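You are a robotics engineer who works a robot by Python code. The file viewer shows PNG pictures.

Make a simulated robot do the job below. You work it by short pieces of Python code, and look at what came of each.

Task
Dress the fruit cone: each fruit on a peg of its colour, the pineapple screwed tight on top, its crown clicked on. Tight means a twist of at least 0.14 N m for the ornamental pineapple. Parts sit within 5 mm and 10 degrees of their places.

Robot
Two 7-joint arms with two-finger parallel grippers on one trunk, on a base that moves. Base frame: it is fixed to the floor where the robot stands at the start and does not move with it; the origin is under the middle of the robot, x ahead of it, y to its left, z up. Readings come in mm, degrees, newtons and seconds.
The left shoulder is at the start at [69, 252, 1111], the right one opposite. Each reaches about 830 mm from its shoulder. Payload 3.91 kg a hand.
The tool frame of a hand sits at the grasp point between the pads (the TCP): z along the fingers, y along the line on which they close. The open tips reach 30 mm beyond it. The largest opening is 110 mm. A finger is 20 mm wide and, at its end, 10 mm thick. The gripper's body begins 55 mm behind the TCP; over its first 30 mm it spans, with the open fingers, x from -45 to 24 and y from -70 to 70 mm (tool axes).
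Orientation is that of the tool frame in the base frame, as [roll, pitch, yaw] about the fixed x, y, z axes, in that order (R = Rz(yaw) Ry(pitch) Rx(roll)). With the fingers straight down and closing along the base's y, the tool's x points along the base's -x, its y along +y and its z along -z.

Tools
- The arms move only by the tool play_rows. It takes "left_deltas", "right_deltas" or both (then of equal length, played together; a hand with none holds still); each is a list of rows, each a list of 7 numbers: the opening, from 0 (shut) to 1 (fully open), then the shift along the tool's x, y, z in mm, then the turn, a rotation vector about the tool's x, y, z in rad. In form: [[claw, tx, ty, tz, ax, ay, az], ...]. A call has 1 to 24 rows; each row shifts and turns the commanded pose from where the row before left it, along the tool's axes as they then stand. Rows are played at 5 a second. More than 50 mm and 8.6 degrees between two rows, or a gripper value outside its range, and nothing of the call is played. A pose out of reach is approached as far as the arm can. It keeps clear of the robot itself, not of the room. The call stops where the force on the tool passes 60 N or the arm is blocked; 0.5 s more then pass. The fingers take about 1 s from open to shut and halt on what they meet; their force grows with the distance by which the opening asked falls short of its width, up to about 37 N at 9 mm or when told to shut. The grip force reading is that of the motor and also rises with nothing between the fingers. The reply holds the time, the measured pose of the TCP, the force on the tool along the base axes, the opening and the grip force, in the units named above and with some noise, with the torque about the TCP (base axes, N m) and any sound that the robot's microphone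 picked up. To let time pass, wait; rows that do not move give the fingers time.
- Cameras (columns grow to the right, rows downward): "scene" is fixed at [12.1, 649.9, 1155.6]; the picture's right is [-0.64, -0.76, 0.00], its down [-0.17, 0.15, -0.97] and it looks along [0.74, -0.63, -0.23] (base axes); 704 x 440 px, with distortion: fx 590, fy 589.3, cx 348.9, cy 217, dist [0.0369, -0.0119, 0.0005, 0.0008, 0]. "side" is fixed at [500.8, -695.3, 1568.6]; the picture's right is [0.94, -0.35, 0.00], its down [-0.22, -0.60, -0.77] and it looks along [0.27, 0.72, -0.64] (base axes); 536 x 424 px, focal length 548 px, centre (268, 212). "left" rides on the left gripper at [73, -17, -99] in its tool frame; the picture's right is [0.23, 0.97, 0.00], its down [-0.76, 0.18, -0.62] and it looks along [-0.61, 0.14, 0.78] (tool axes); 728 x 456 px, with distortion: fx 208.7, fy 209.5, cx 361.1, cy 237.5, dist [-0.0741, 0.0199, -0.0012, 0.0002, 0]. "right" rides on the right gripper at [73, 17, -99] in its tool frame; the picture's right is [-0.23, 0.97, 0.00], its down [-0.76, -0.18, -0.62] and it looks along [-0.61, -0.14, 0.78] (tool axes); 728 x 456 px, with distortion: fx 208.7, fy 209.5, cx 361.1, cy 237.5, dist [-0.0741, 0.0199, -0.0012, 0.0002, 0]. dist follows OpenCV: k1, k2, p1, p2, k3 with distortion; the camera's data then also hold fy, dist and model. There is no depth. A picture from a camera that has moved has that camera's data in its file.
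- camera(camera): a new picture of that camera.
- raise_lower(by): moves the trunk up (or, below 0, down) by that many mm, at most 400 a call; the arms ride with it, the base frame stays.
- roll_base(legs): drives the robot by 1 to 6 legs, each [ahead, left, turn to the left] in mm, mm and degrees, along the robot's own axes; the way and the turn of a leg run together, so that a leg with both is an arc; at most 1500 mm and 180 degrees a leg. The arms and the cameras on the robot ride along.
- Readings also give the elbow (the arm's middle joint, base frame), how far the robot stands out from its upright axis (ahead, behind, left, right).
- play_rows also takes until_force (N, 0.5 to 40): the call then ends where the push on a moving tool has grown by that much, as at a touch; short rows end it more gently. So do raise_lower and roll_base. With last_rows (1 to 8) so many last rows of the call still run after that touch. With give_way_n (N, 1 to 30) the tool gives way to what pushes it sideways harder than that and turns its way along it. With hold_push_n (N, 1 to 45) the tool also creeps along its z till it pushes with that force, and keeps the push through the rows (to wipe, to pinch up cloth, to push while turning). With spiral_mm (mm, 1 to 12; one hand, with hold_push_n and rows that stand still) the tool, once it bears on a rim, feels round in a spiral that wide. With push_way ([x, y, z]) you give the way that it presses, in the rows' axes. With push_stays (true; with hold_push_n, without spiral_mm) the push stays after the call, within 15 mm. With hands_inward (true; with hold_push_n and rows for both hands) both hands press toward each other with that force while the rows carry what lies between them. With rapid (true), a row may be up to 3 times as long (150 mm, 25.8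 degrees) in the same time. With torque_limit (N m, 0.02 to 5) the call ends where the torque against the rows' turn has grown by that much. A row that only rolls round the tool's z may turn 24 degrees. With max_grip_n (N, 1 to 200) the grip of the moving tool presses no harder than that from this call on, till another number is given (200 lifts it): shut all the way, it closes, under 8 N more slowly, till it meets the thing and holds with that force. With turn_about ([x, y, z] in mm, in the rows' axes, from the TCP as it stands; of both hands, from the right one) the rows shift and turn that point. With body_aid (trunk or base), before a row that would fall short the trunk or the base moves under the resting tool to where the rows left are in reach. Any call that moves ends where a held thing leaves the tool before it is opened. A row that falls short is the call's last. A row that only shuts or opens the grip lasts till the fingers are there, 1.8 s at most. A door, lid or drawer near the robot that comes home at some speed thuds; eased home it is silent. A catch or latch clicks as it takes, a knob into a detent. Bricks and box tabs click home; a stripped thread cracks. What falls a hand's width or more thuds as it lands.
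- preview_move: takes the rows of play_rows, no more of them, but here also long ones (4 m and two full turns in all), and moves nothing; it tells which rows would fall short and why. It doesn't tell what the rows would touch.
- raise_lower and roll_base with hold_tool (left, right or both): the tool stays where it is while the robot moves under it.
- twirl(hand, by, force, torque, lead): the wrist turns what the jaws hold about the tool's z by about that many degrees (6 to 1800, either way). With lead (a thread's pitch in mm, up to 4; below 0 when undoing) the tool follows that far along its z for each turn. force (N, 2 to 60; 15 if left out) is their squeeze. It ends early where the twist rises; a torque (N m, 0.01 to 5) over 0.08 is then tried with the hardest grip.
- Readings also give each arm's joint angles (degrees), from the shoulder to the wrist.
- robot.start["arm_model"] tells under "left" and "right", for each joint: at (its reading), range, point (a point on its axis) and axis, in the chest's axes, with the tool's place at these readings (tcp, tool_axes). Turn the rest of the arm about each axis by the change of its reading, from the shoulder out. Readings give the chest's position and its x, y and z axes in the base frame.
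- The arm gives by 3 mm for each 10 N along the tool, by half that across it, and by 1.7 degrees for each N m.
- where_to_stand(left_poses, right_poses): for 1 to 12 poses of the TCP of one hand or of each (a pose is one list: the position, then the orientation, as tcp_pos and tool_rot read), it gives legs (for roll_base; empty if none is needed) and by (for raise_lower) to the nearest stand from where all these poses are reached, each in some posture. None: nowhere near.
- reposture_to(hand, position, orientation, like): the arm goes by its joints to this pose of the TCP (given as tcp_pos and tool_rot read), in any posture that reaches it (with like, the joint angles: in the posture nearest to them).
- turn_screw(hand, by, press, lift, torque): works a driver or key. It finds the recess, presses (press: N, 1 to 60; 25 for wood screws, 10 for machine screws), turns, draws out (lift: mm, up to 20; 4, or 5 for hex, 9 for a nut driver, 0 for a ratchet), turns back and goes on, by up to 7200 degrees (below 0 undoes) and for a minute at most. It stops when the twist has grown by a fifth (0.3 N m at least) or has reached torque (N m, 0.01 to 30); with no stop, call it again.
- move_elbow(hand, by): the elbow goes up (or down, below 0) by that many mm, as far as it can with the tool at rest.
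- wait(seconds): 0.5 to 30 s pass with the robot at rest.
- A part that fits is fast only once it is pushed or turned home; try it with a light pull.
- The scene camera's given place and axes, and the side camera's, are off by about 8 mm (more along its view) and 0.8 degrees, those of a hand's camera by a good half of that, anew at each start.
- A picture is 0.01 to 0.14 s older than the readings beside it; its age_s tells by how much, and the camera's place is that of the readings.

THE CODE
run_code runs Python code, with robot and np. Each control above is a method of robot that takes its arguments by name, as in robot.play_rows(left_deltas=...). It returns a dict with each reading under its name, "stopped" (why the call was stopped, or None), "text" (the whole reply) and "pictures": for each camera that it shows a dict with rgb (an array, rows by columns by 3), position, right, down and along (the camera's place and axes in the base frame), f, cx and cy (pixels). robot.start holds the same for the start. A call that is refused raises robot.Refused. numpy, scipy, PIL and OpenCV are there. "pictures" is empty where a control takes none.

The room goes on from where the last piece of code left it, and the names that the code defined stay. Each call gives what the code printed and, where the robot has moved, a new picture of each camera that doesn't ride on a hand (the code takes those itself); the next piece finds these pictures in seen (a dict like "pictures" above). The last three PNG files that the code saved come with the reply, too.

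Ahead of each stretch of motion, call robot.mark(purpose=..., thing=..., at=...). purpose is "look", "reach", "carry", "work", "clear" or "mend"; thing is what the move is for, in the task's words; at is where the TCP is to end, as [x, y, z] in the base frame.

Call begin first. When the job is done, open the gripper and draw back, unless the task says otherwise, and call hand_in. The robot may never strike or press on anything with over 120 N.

Request:
begin()

```text
The code runs in /workdir/runs/start0.
time: 0.0
left_tcp_pos: [379.9, 285.9, 1137.9]
left_tool_rot: [180.0, 0.1, -179.9]
left_contact_force: [-0.1, 0.2, -0.5]
left_wrist_torque: [-0.01, -0.01, -0.01]
left_opening: 109.8
left_grip_force: 0.1
left_joint angles: [13.1, 129.9, 40.3, 118.2, 132.1, -86.9, 46.8]
left_elbow: [151.6, 496.1, 1324.0]
right_tcp_pos: [424.5, -82.7, 1183.5]
right_tool_rot: [-179.9, 0.0, 180.0]
right_contact_force: [0.3, -0.9, 1.3]
right_wrist_torque: [-0.01, 0.0, 0.0]
right_opening: 109.9
right_grip_force: 0.0
right_joint angles: [139.5, 21.9, -68.8, 95.9, -65.8, 115.2, -96.9]
right_elbow: [365.8, -352.3, 1234.6]
trunk travel left (down, up): [-375.0, 139.0]
robot x, y, heading: [1.0, -0.5, -0.2]
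stands out: [473.0, 300.0, 575.0, 422.0]
chest position: [50.7, -0.3, 1119.9]
chest axes: [[0.8749, 0.0, -0.4843], [0.0, 1.0, 0.0], [0.4843, 0.0, 0.8749]]
at 0 s; pictures: scene, side
```

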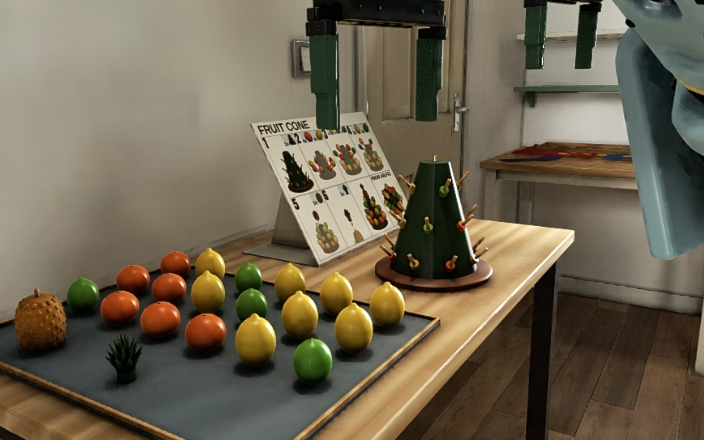

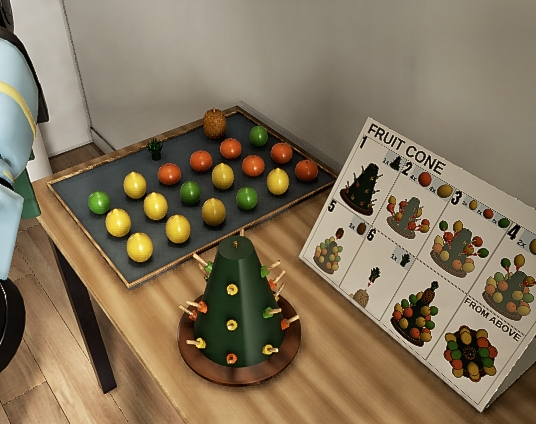

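```python
from PIL import Image
import cv2, json
print(robot.start.keys())
print(robot.start["arm_model"])
P={}
for c in ["scene","side","left","right"]:
    r=robot.camera(camera=c)
    P[c]=r["pictures"][c]
    print(c,{k:(v if k!='rgb' else v.shape) for k,v in P[c].items()})
def save(img,name,s=2,box=None):
    if box is not None:
        img=img[box[1]:box[3],box[0]:box[2]]
    im=cv2.resize(img,None,fx=s,fy=s,interpolation=cv2.INTER_CUBIC)
    Image.fromarray(im).save(name)
save(P['left']['rgb'],'l.png',2)
save(P['right']['rgb'],'r.png',2)
save(P['side']['rgb'],'s.png',3)
```

```text
dict_keys(['stopped', 'text', 'time', 'left_tcp_pos', 'left_tool_rot', 'left_contact_force', 'left_wrist_torque', 'left_opening', 'left_grip_force', 'left_joint angles', 'left_elbow', 'right_tcp_pos', 'right_tool_rot', 'right_contact_force', 'right_wrist_torque', 'right_opening', 'right_grip_force', 'right_joint angles', 'right_elbow', 'trunk travel left (down, up)', 'robot x, y, heading', 'stands out', 'chest position', 'chest axes', 'pictures', 'arm_model'])
{'left': {'at': [13.1, 129.87, 40.3, 118.15, 132.13, -86.89, 46.85], 'range': [[-66.0, 170.0], [-23.0, 147.0], [-147.0, 147.0], [2.0, 144.0], [-164.0, 164.0], [-115.0, 115.0], [-172.0, 172.0]], 'point': [[20.0, 182.0, 0.0], [20.0, 252.0, 0.0], [5.5, 328.6, 62.3], [-9.5, 495.0, 227.5], [57.0, 437.9, 281.2], [187.4, 285.8, 340.6], [214.1, 285.9, 292.5]], 'axis': [[0.0, -1.0, 0.0], [0.974, 0.0, 0.2267], [0.1453, -0.7674, -0.6244], [0.7627, 0.4889, -0.4234], [-0.6242, 0.7277, -0.2841], [-0.6371, -0.6847, -0.354], [-0.4853, -0.0004, 0.8743]], 'slides': [False, False, False, False, False, False, False], 'tcp': [279.6, 285.9, 174.5], 'tool_axes': [[-0.8743, -0.001, -0.4853], [-0.0011, 1.0, -0.0002], [0.4853, 0.0004, -0.8743]]}, 'right':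 {'at': [139.55, 21.94, -68.79, 95.85, -65.77, 115.16, -96.92], 'range': [[-66.0, 170.0], [-23.0, 147.0], [-147.0, 147.0], [2.0, 144.0], [-164.0, 164.0], [-115.0, 115.0], [-172.0, 172.0]], 'point': [[20.0, -182.0, 0.0], [20.0, -252.0, 0.0], [80.1, -289.3, 70.5], [218.8, -350.4, 249.9], [225.8, -270.6, 314.3], [202.7, -82.9, 403.1], [229.4, -82.9, 355.0]], 'axis': [[0.0, -1.0, 0.0], [0.7609, 0.0, -0.6488], [0.6019, -0.3736, 0.7058], [-0.7971, -0.3355, 0.5021], [-0.1103, 0.8984, 0.4252], [-0.8685, 0.1208, -0.4807], [0.4842, 0.0003, -0.8749]], 'slides': [False, False, False, False, False, False, False], 'tcp': [294.7, -82.9, 236.9], 'tool_axes': [[-0.8749, 0.0004, -0.4842], [0.0002, 1.0, 0.0004], [0.4842, 0.0003, -0.8749]]}}
scene {'position': array([  12.1,  649.9, 1155.6]), 'right': array([-0.6448, -0.7643,  0.    ]), 'down': array([-0.1737,  0.1465, -0.9738]), 'along': array([ 0.7443, -0.6279, -0.2273]), 'f': 590.0, 'cx': 348.9, 'cy': 217.0, 'fy': 589.3, 'dist': array([ 0.0369, -0.0119,  0.0005,  0.0008,  0.    ]), 'model': 'radial', 'age_s': 0.025, 'rgb': (440, 704, 3)}
side {'position': array([ 500.8, -695.3, 1568.6]), 'right': array([ 0.9369, -0.3497,  0.    ]), 'down': array([-0.2245, -0.6015, -0.7666]), 'along': array([ 0.2681,  0.7182, -0.6421]), 'f': 548.3, 'cx': 268.0, 'cy': 212.0, 'age_s': 0.018, 'rgb': (424, 536, 3)}
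left {'position': array([ 306.5,  268.2, 1237.1]), 'right': array([-0.2275,  0.9738, -0.0011]), 'down': array([0.7605, 0.1784, 0.6243]), 'along': array([ 0.6082,  0.1412, -0.7812]), 'f': 208.7, 'cx': 361.1, 'cy': 237.5, 'fy': 209.5, 'dist': array([-0.0741,  0.0199, -0.0012,  0.0002,  0.    ]), 'model': 'radial', 'age_s': 0.042, 'rgb': (456, 728, 3)}
right {'position': array([ 351.8,  -66.1, 1282.7]), 'right': array([2.276e-01, 9.738e-01, 7.000e-04]), 'down': array([ 0.7606, -0.1782,  0.6244]), 'along': array([ 0.6081, -0.1415, -0.7811]), 'f': 208.7, 'cx': 361.1, 'cy': 237.5, 'fy': 209.5, 'dist': array([-0.0741,  0.0199, -0.0012,  0.0002,  0.    ]), 'model': 'radial', 'age_s': 0.049, 'rgb': (456, 728, 3)}
at 0 s; pictures: l.png, r.png, s.png
```

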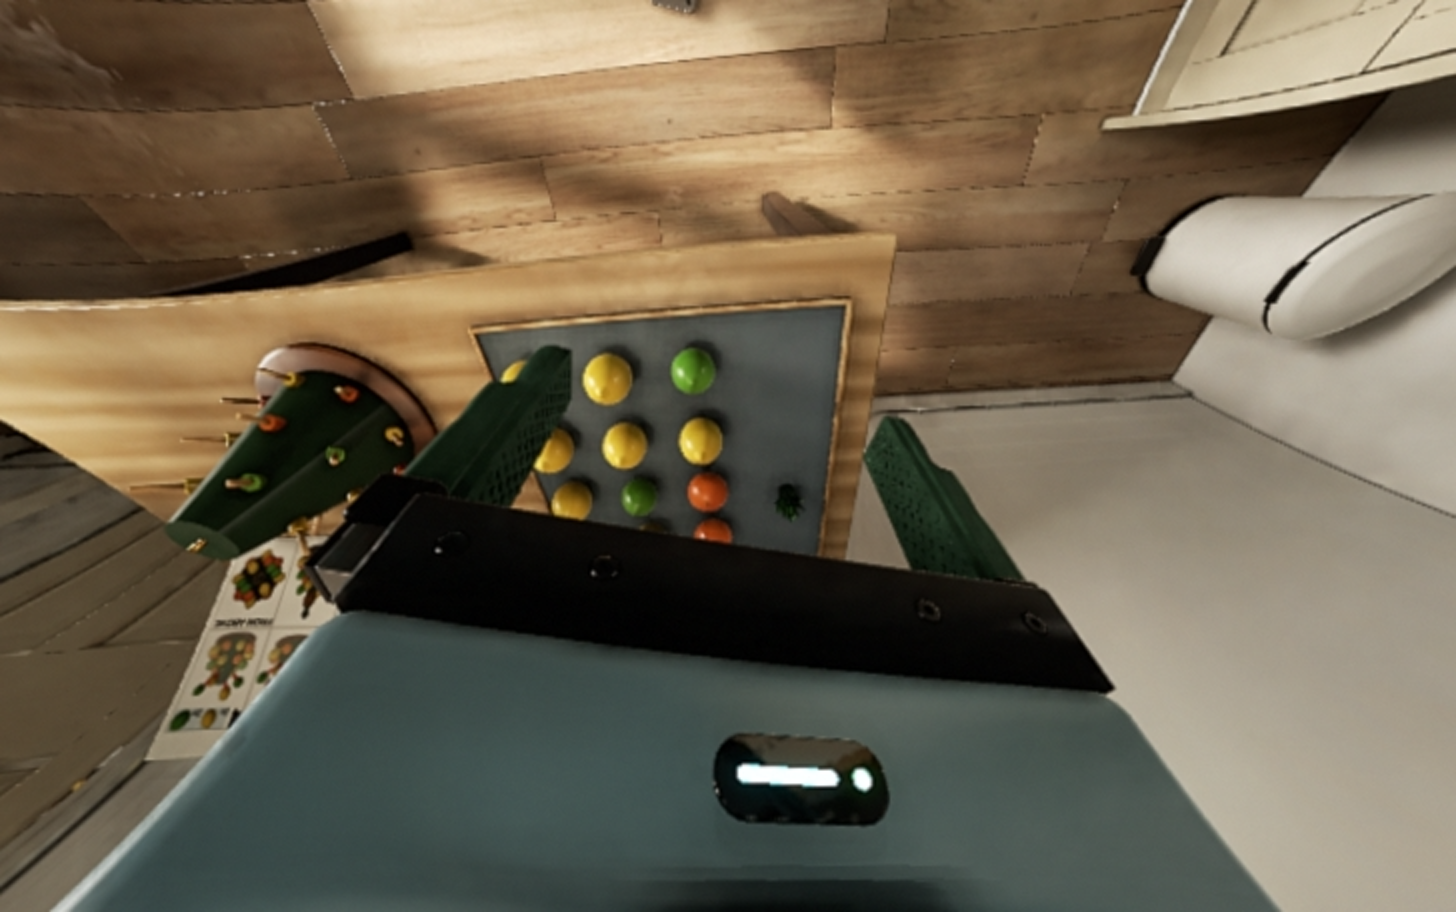

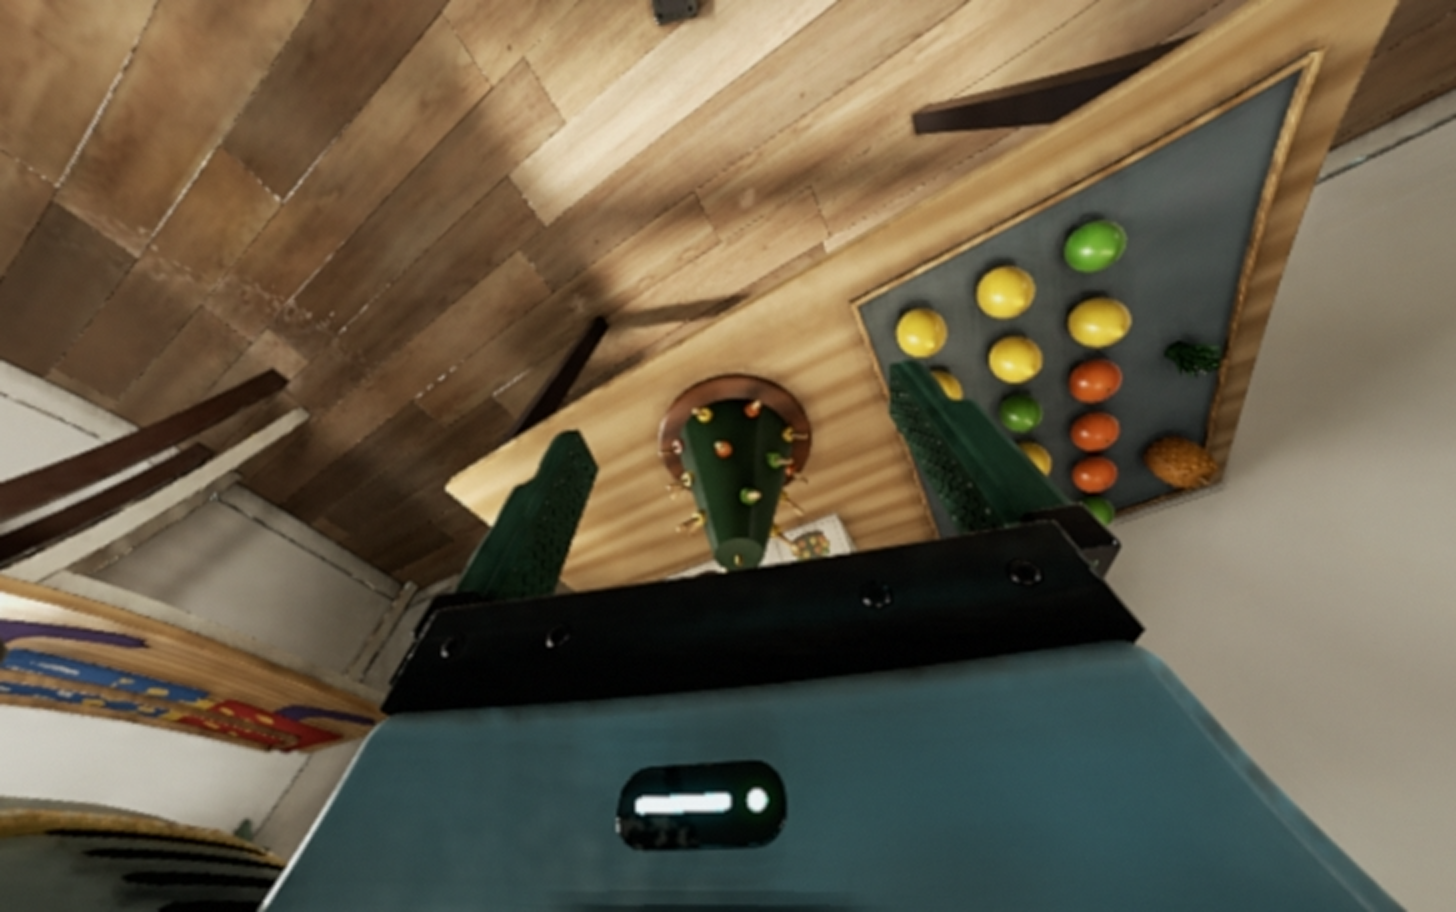

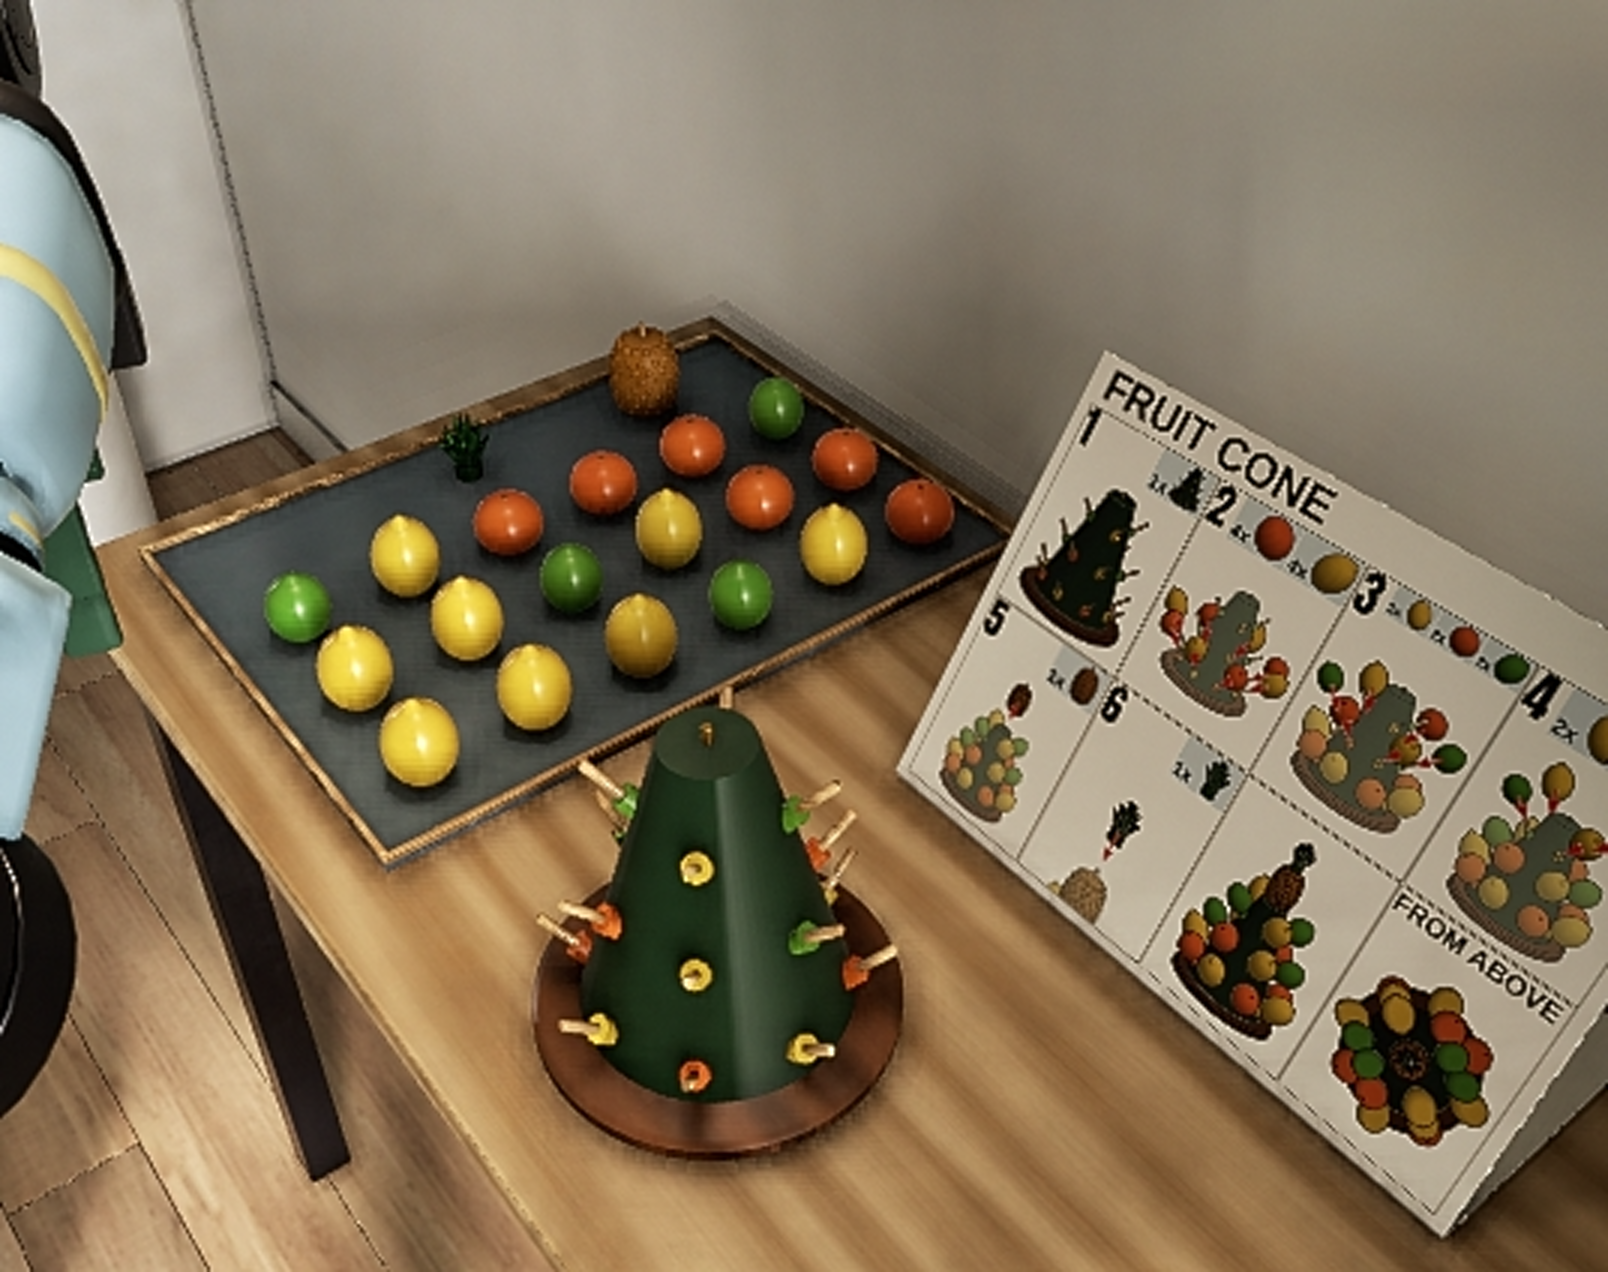

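```python
def avg(cam,n=8):
    ims=[];
    for i in range(n):
        p=robot.camera(camera=cam)["pictures"][cam]
        ims.append(p['rgb'].astype(np.float32))
    p=dict(p); p['rgb']=np.clip(np.mean(ims,0),0,255).astype(np.uint8)
    return p
P0={c:avg(c) for c in ["scene","side","left","right"]}
save(P0['scene']['rgb'],'a.png',6,(240,100,500,300))
save(P0['side']['rgb'],'b.png',6,(290,105,536,424))
save(P0['scene']['rgb'],'c.png',4,(0,230,450,440))
```

```text
at 0 s; pictures: a.png, b.png, c.png
```

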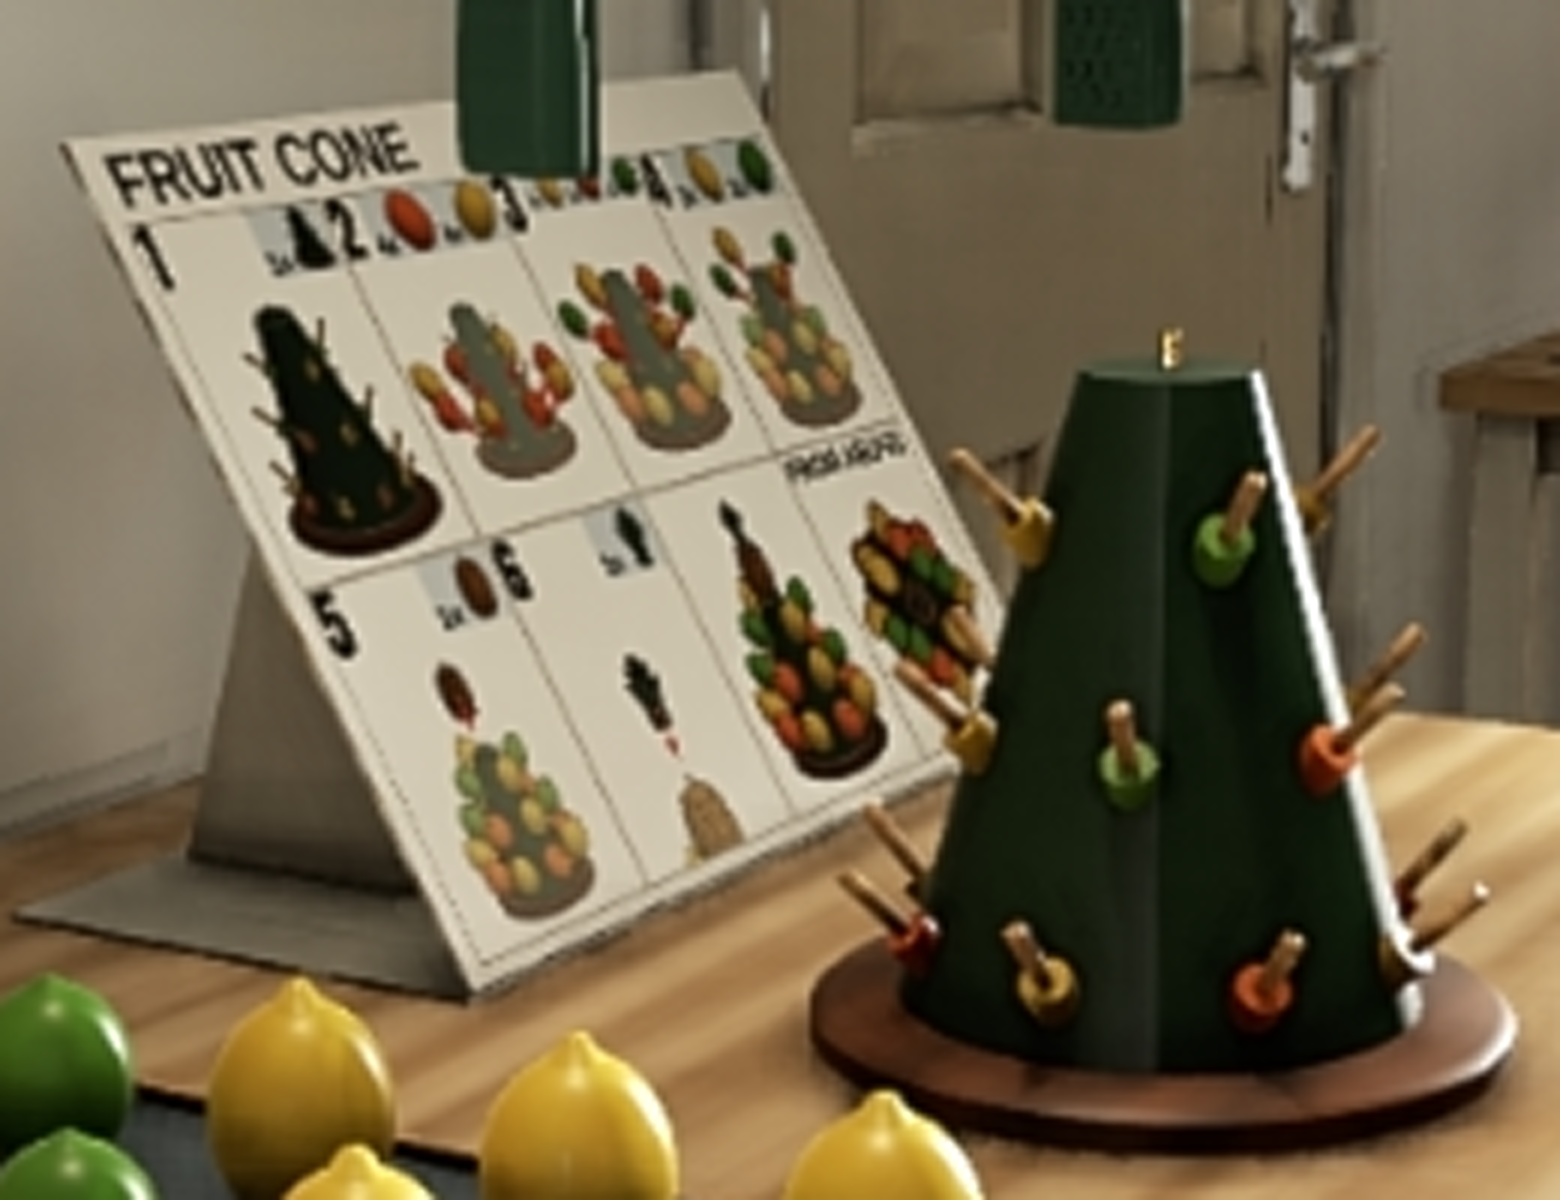

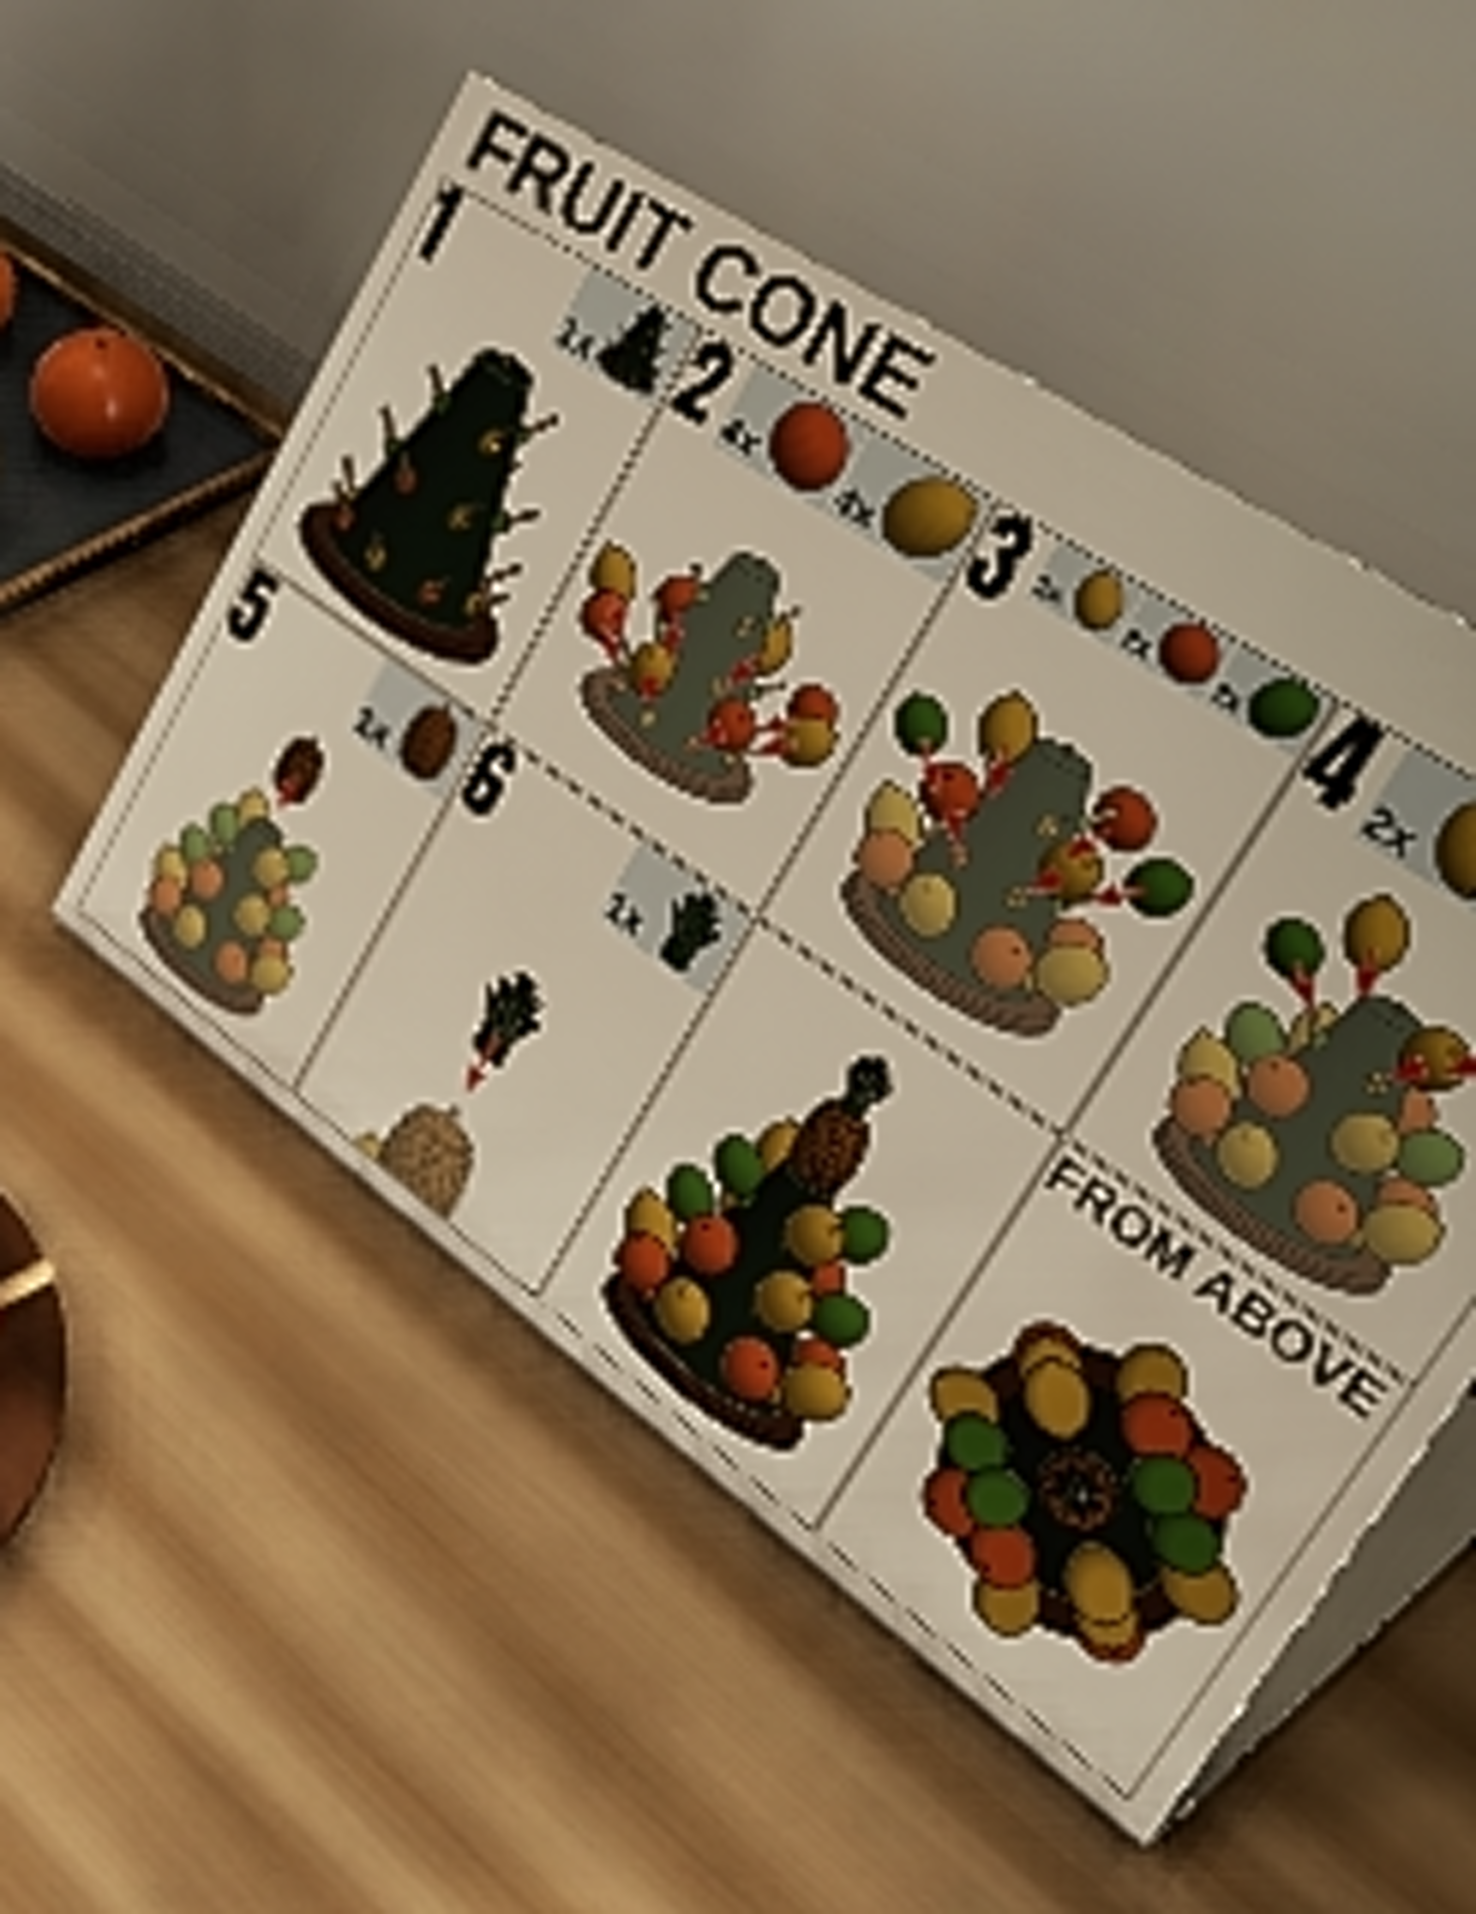

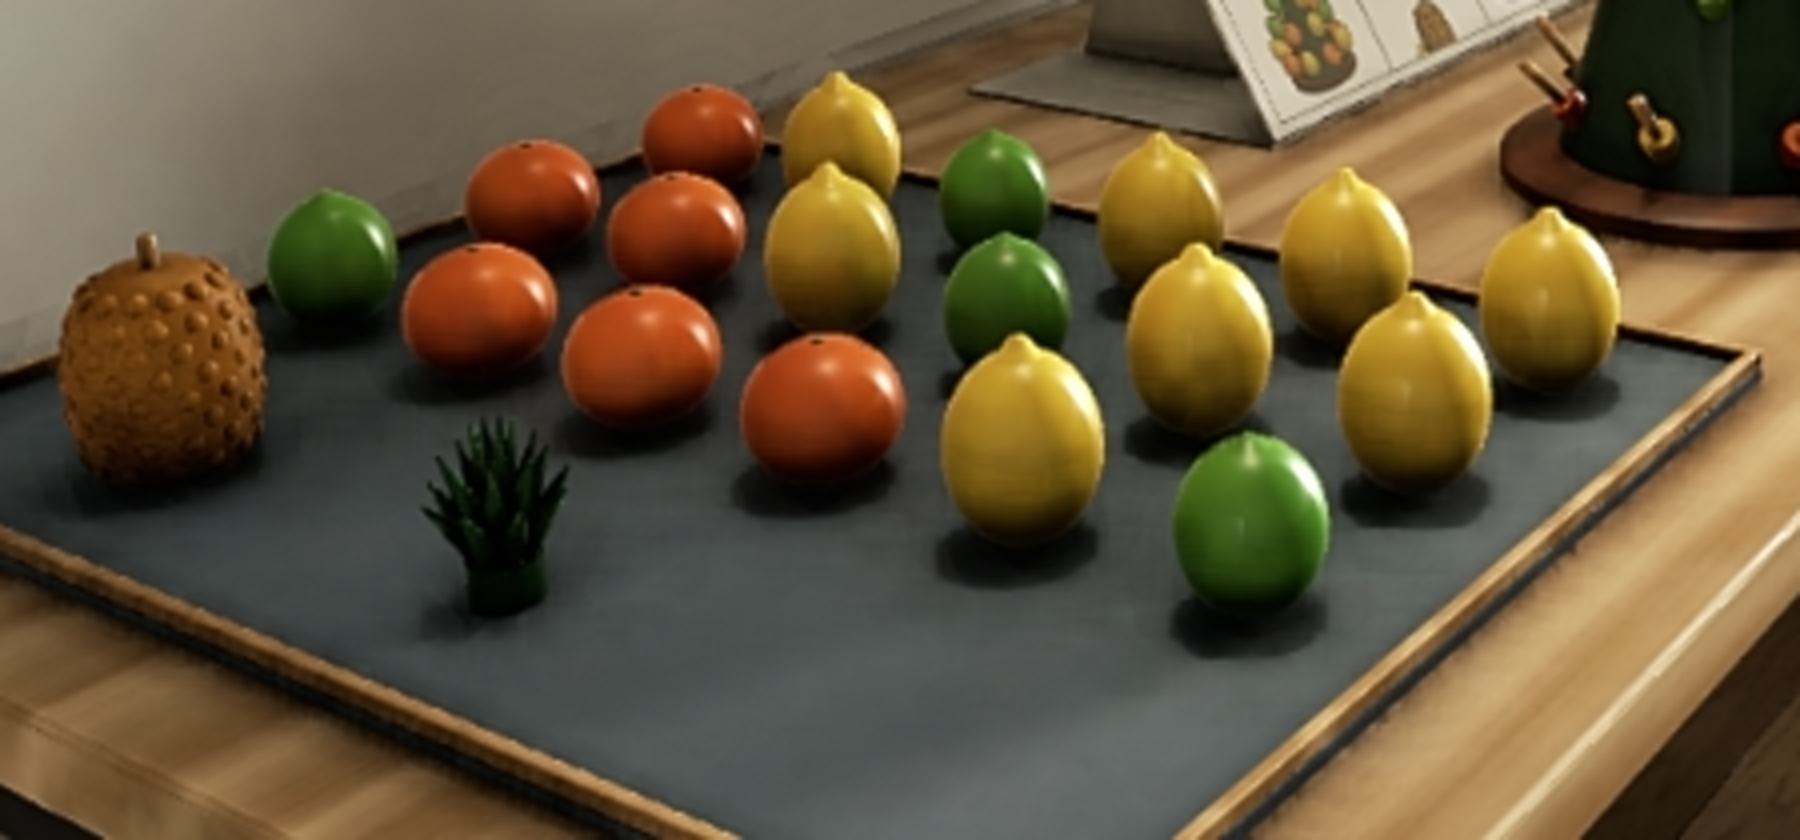

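```python
def grid(img,name,box,s,step=10,gamma=1.0,pts=None):
    x0,y0,x1,y1=box
    im=img[y0:y1,x0:x1].astype(np.float32)/255
    im=(np.clip(im,0,1)**gamma*255).astype(np.uint8)
    im=cv2.resize(im,None,fx=s,fy=s,interpolation=cv2.INTER_CUBIC).copy()
    if step:
        for x in range((x0//step+1)*step,x1,step):
            X=int((x-x0+0.5)*s); cv2.line(im,(X,0),(X,8),(0,255,255),1); cv2.putText(im,str(x),(X-12,20),0,0.38,(0,255,255),1)
            for y in range((y0//step+1)*step,y1,step):
                Y=int((y-y0+0.5)*s); cv2.circle(im,(X,Y),1,(0,255,255),-1)
        for y in range((y0//step+1)*step,y1,step):
            Y=int((y-y0+0.5)*s); cv2.line(im,(0,Y),(8,Y),(0,255,255),1); cv2.putText(im,str(y),(10,Y+4),0,0.38,(0,255,255),1)
    if pts is not None:
        for p in pts:
            X=int(round((p[0]-x0+0.5)*s));Y=int(round((p[1]-y0+0.5)*s))
            cv2.drawMarker(im,(X,Y),(255,0,255),cv2.MARKER_CROSS,9,1)
    Image.fromarray(im).save(name)
grid(P0['scene']['rgb'],'a.png',(365,145,505,300),8,gamma=0.7)
grid(P0['side']['rgb'],'b.png',(168,220,312,395),8,gamma=0.7)
grid(P0['right']['rgb'],'c.png',(320,180,420,295),11,gamma=0.7)
```

```text
at 0 s; pictures: a.png, b.png, c.png
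```

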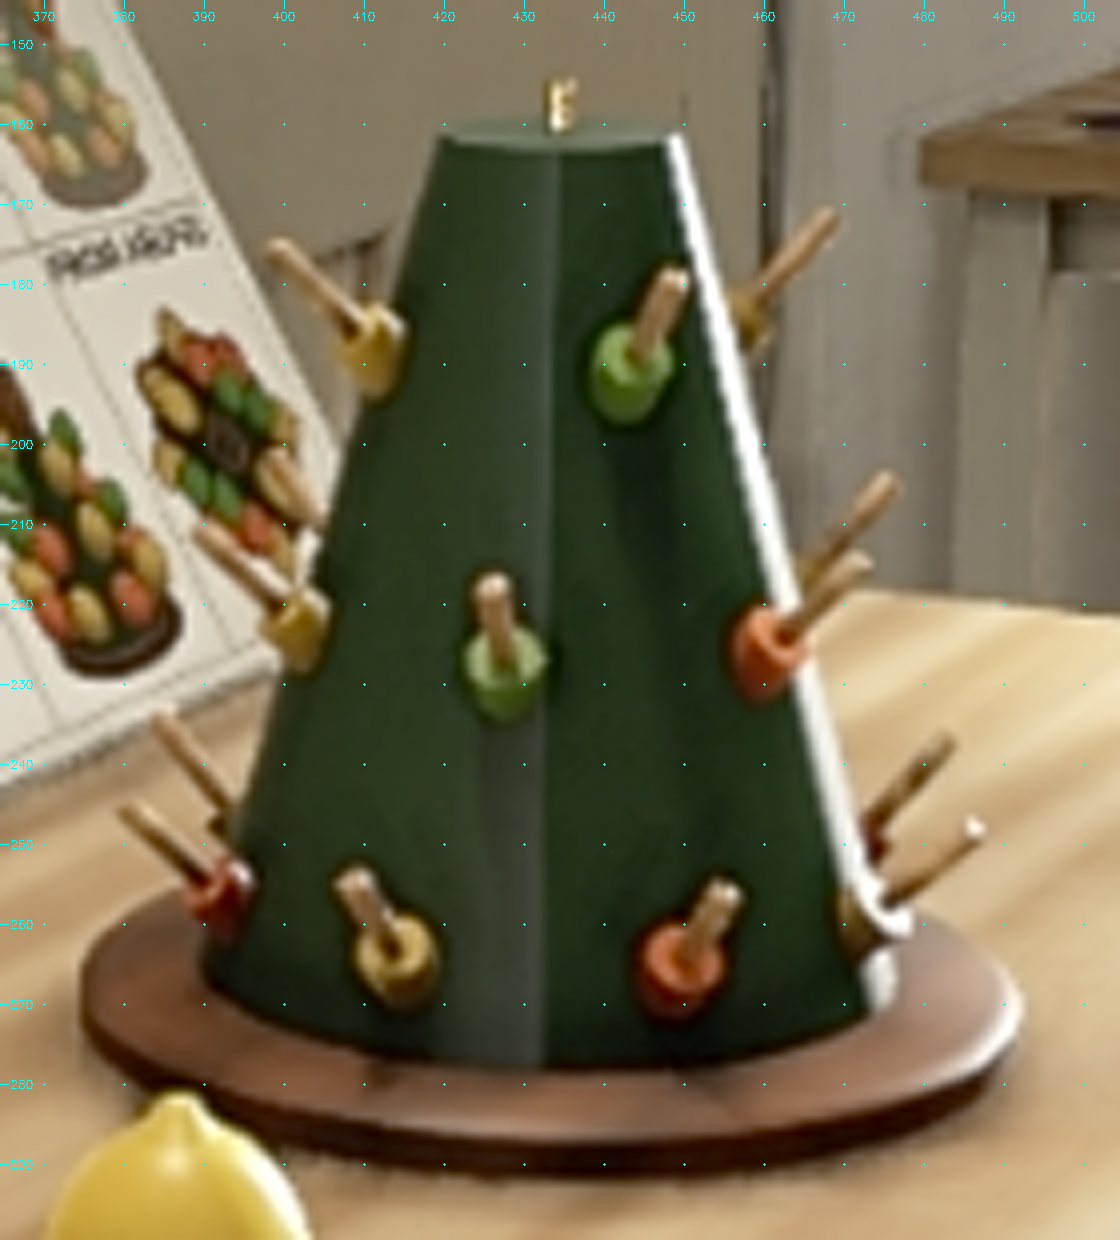

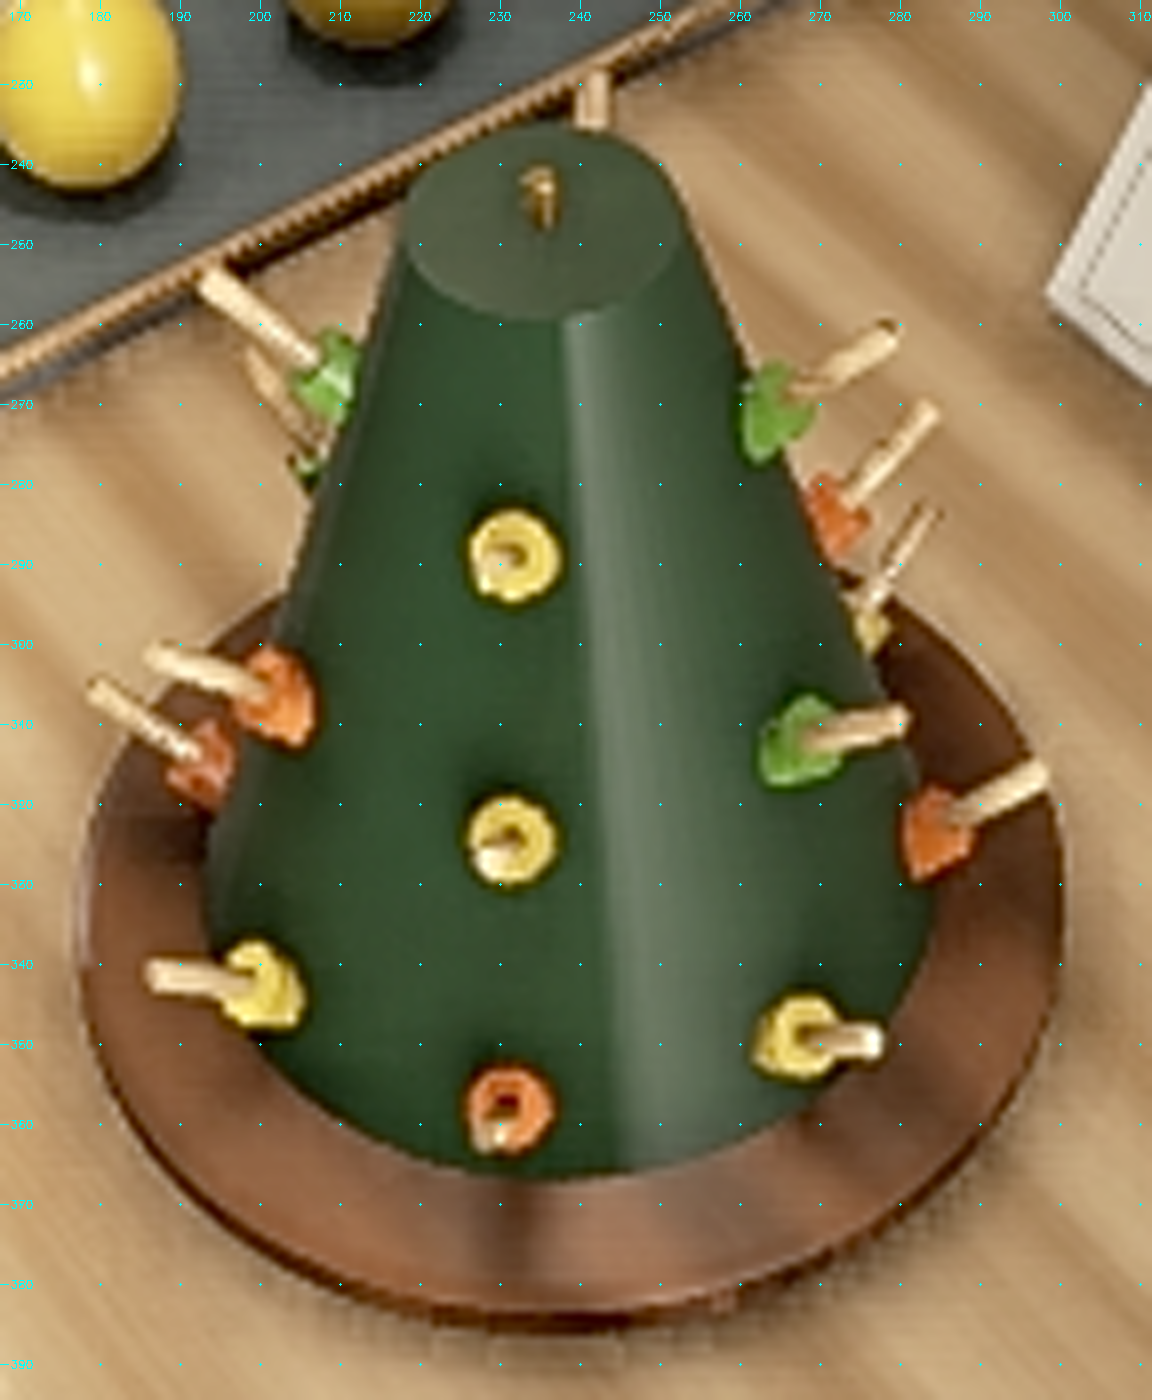

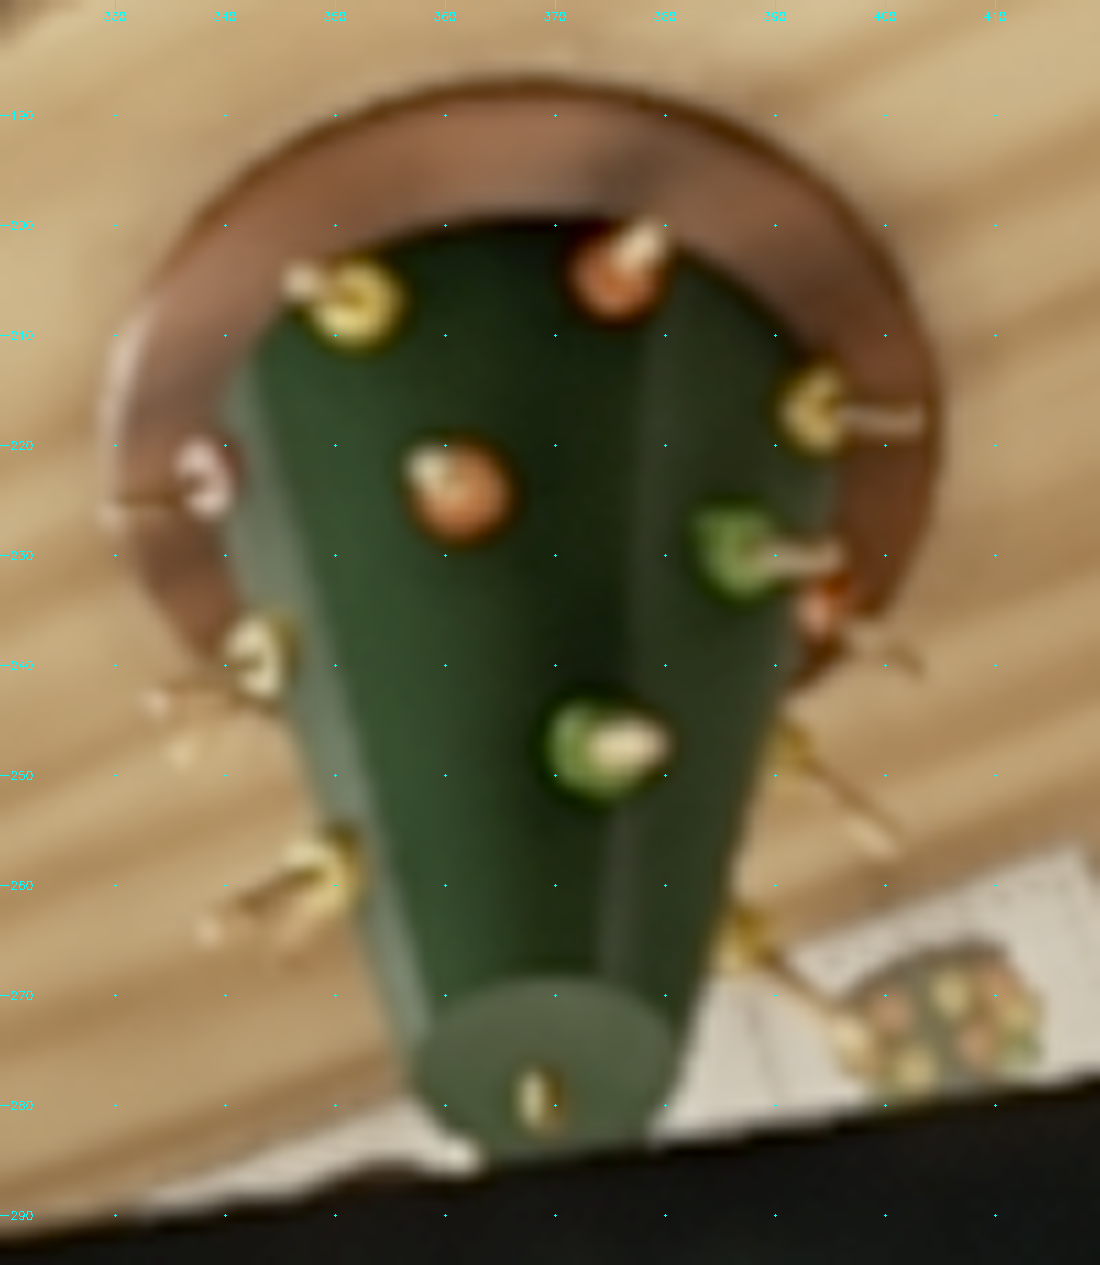

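```python
from scipy.spatial.transform import Rotation as Rot
from scipy.optimize import least_squares
def camR(p): 
    R=np.array([p['right'],p['down'],p['along']],float)
    U,S,Vt=np.linalg.svd(R); return U@Vt
def proj(p,X,d=None):
    X=np.atleast_2d(X).astype(float)
    R=camR(p); C=np.array(p['position'],float)
    if d is not None:   # d in camera axes: shift(3) rot(3)
        C=C+R.T@d[:3]; R=Rot.from_rotvec(d[3:6]).as_matrix().T@R
    Y=(X-C)@R.T
    x=Y[:,0]/Y[:,2]; y=Y[:,1]/Y[:,2]
    if 'dist' in p:
        k1,k2,p1,p2,k3=p['dist']; r2=x*x+y*y; g=1+k1*r2+k2*r2*r2+k3*r2**3
        x,y=x*g+2*p1*x*y+p2*(r2+2*x*x), y*g+p1*(r2+2*y*y)+2*p2*x*y
    return np.stack([p['f']*x+p['cx'],p.get('fy',p['f'])*y+p['cy']],1)
def ray(p,uv,d=None):
    uv=np.atleast_2d(uv).astype(float)
    xd=(uv[:,0]-p['cx'])/p['f']; yd=(uv[:,1]-p['cy'])/p.get('fy',p['f'])
    x,y=xd.copy(),yd.copy()
    if 'dist' in p:
        k1,k2,p1,p2,k3=p['dist']
        for i in range(30):
            r2=x*x+y*y; g=1+k1*r2+k2*r2*r2+k3*r2**3
            x=(xd-2*p1*x*y-p2*(r2+2*x*x))/g; y=(yd-p1*(r2+2*y*y)-2*p2*x*y)/g
    R=camR(p); C=np.array(p['position'],float)
    if d is not None:
        C=C+R.T@d[:3]; R=Rot.from_rotvec(d[3:6]).as_matrix().T@R
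    v=np.stack([x,y,np.ones_like(x)],1)@R
    return C,v/np.linalg.norm(v,axis=1,keepdims=True)
def tri(obs):
    A=np.zeros((3,3));b=np.zeros(3)
    for o in obs:
        C,v=ray(*o); v=v[0]; M=np.eye(3)-np.outer(v,v); A+=M;b+=M@C
    X=np.linalg.solve(A,b)
    return X,[np.round(proj(o[0],X,o[2] if len(o)>2 else None)[0]-o[1],1) for o in obs]
np.set_printoptions(suppress=True,precision=2,linewidth=160)
print(tri([(P0['side'],(235,241.8)),(P0['scene'],(434.8,154.5)),(P0['right'],(368.6,280.9))]))
print(tri([(P0['side'],(193.4,254.8)),(P0['scene'],(448.9,179.3)),(P0['right'],(378.1,247.2))]))
print(tri([(P0['side'],(179.4,305.8)),(P0['scene'],(455.1,255.8)),(P0['right'],(378.4,201.1))]))
grid(P0['left']['rgb'],'a.png',(55,160,225,290),8,gamma=0.7)
grid(P0['left']['rgb'],'b.png',(225,110,455,285),6,gamma=0.7)
grid(P0['right']['rgb'],'c.png',(415,10,675,275),5,gamma=0.7)
```

```text
(array([ 671.55, -118.52, 1020.76]), [array([ 4.8, -6.4]), array([9.5, 6.2]), array([3.5, 2.3])])
(array([614.34, -89.6 , 989.32]), [array([ 5.6, -7.3]), array([10.,  6.]), array([2.5, 1.3])])
(array([584.08, -77.18, 870.83]), [array([ 5.8, -7.2]), array([10.5,  5.7]), array([1.4, 1.1])])
at 0 s; pictures: a.png, b.png, c.png
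```

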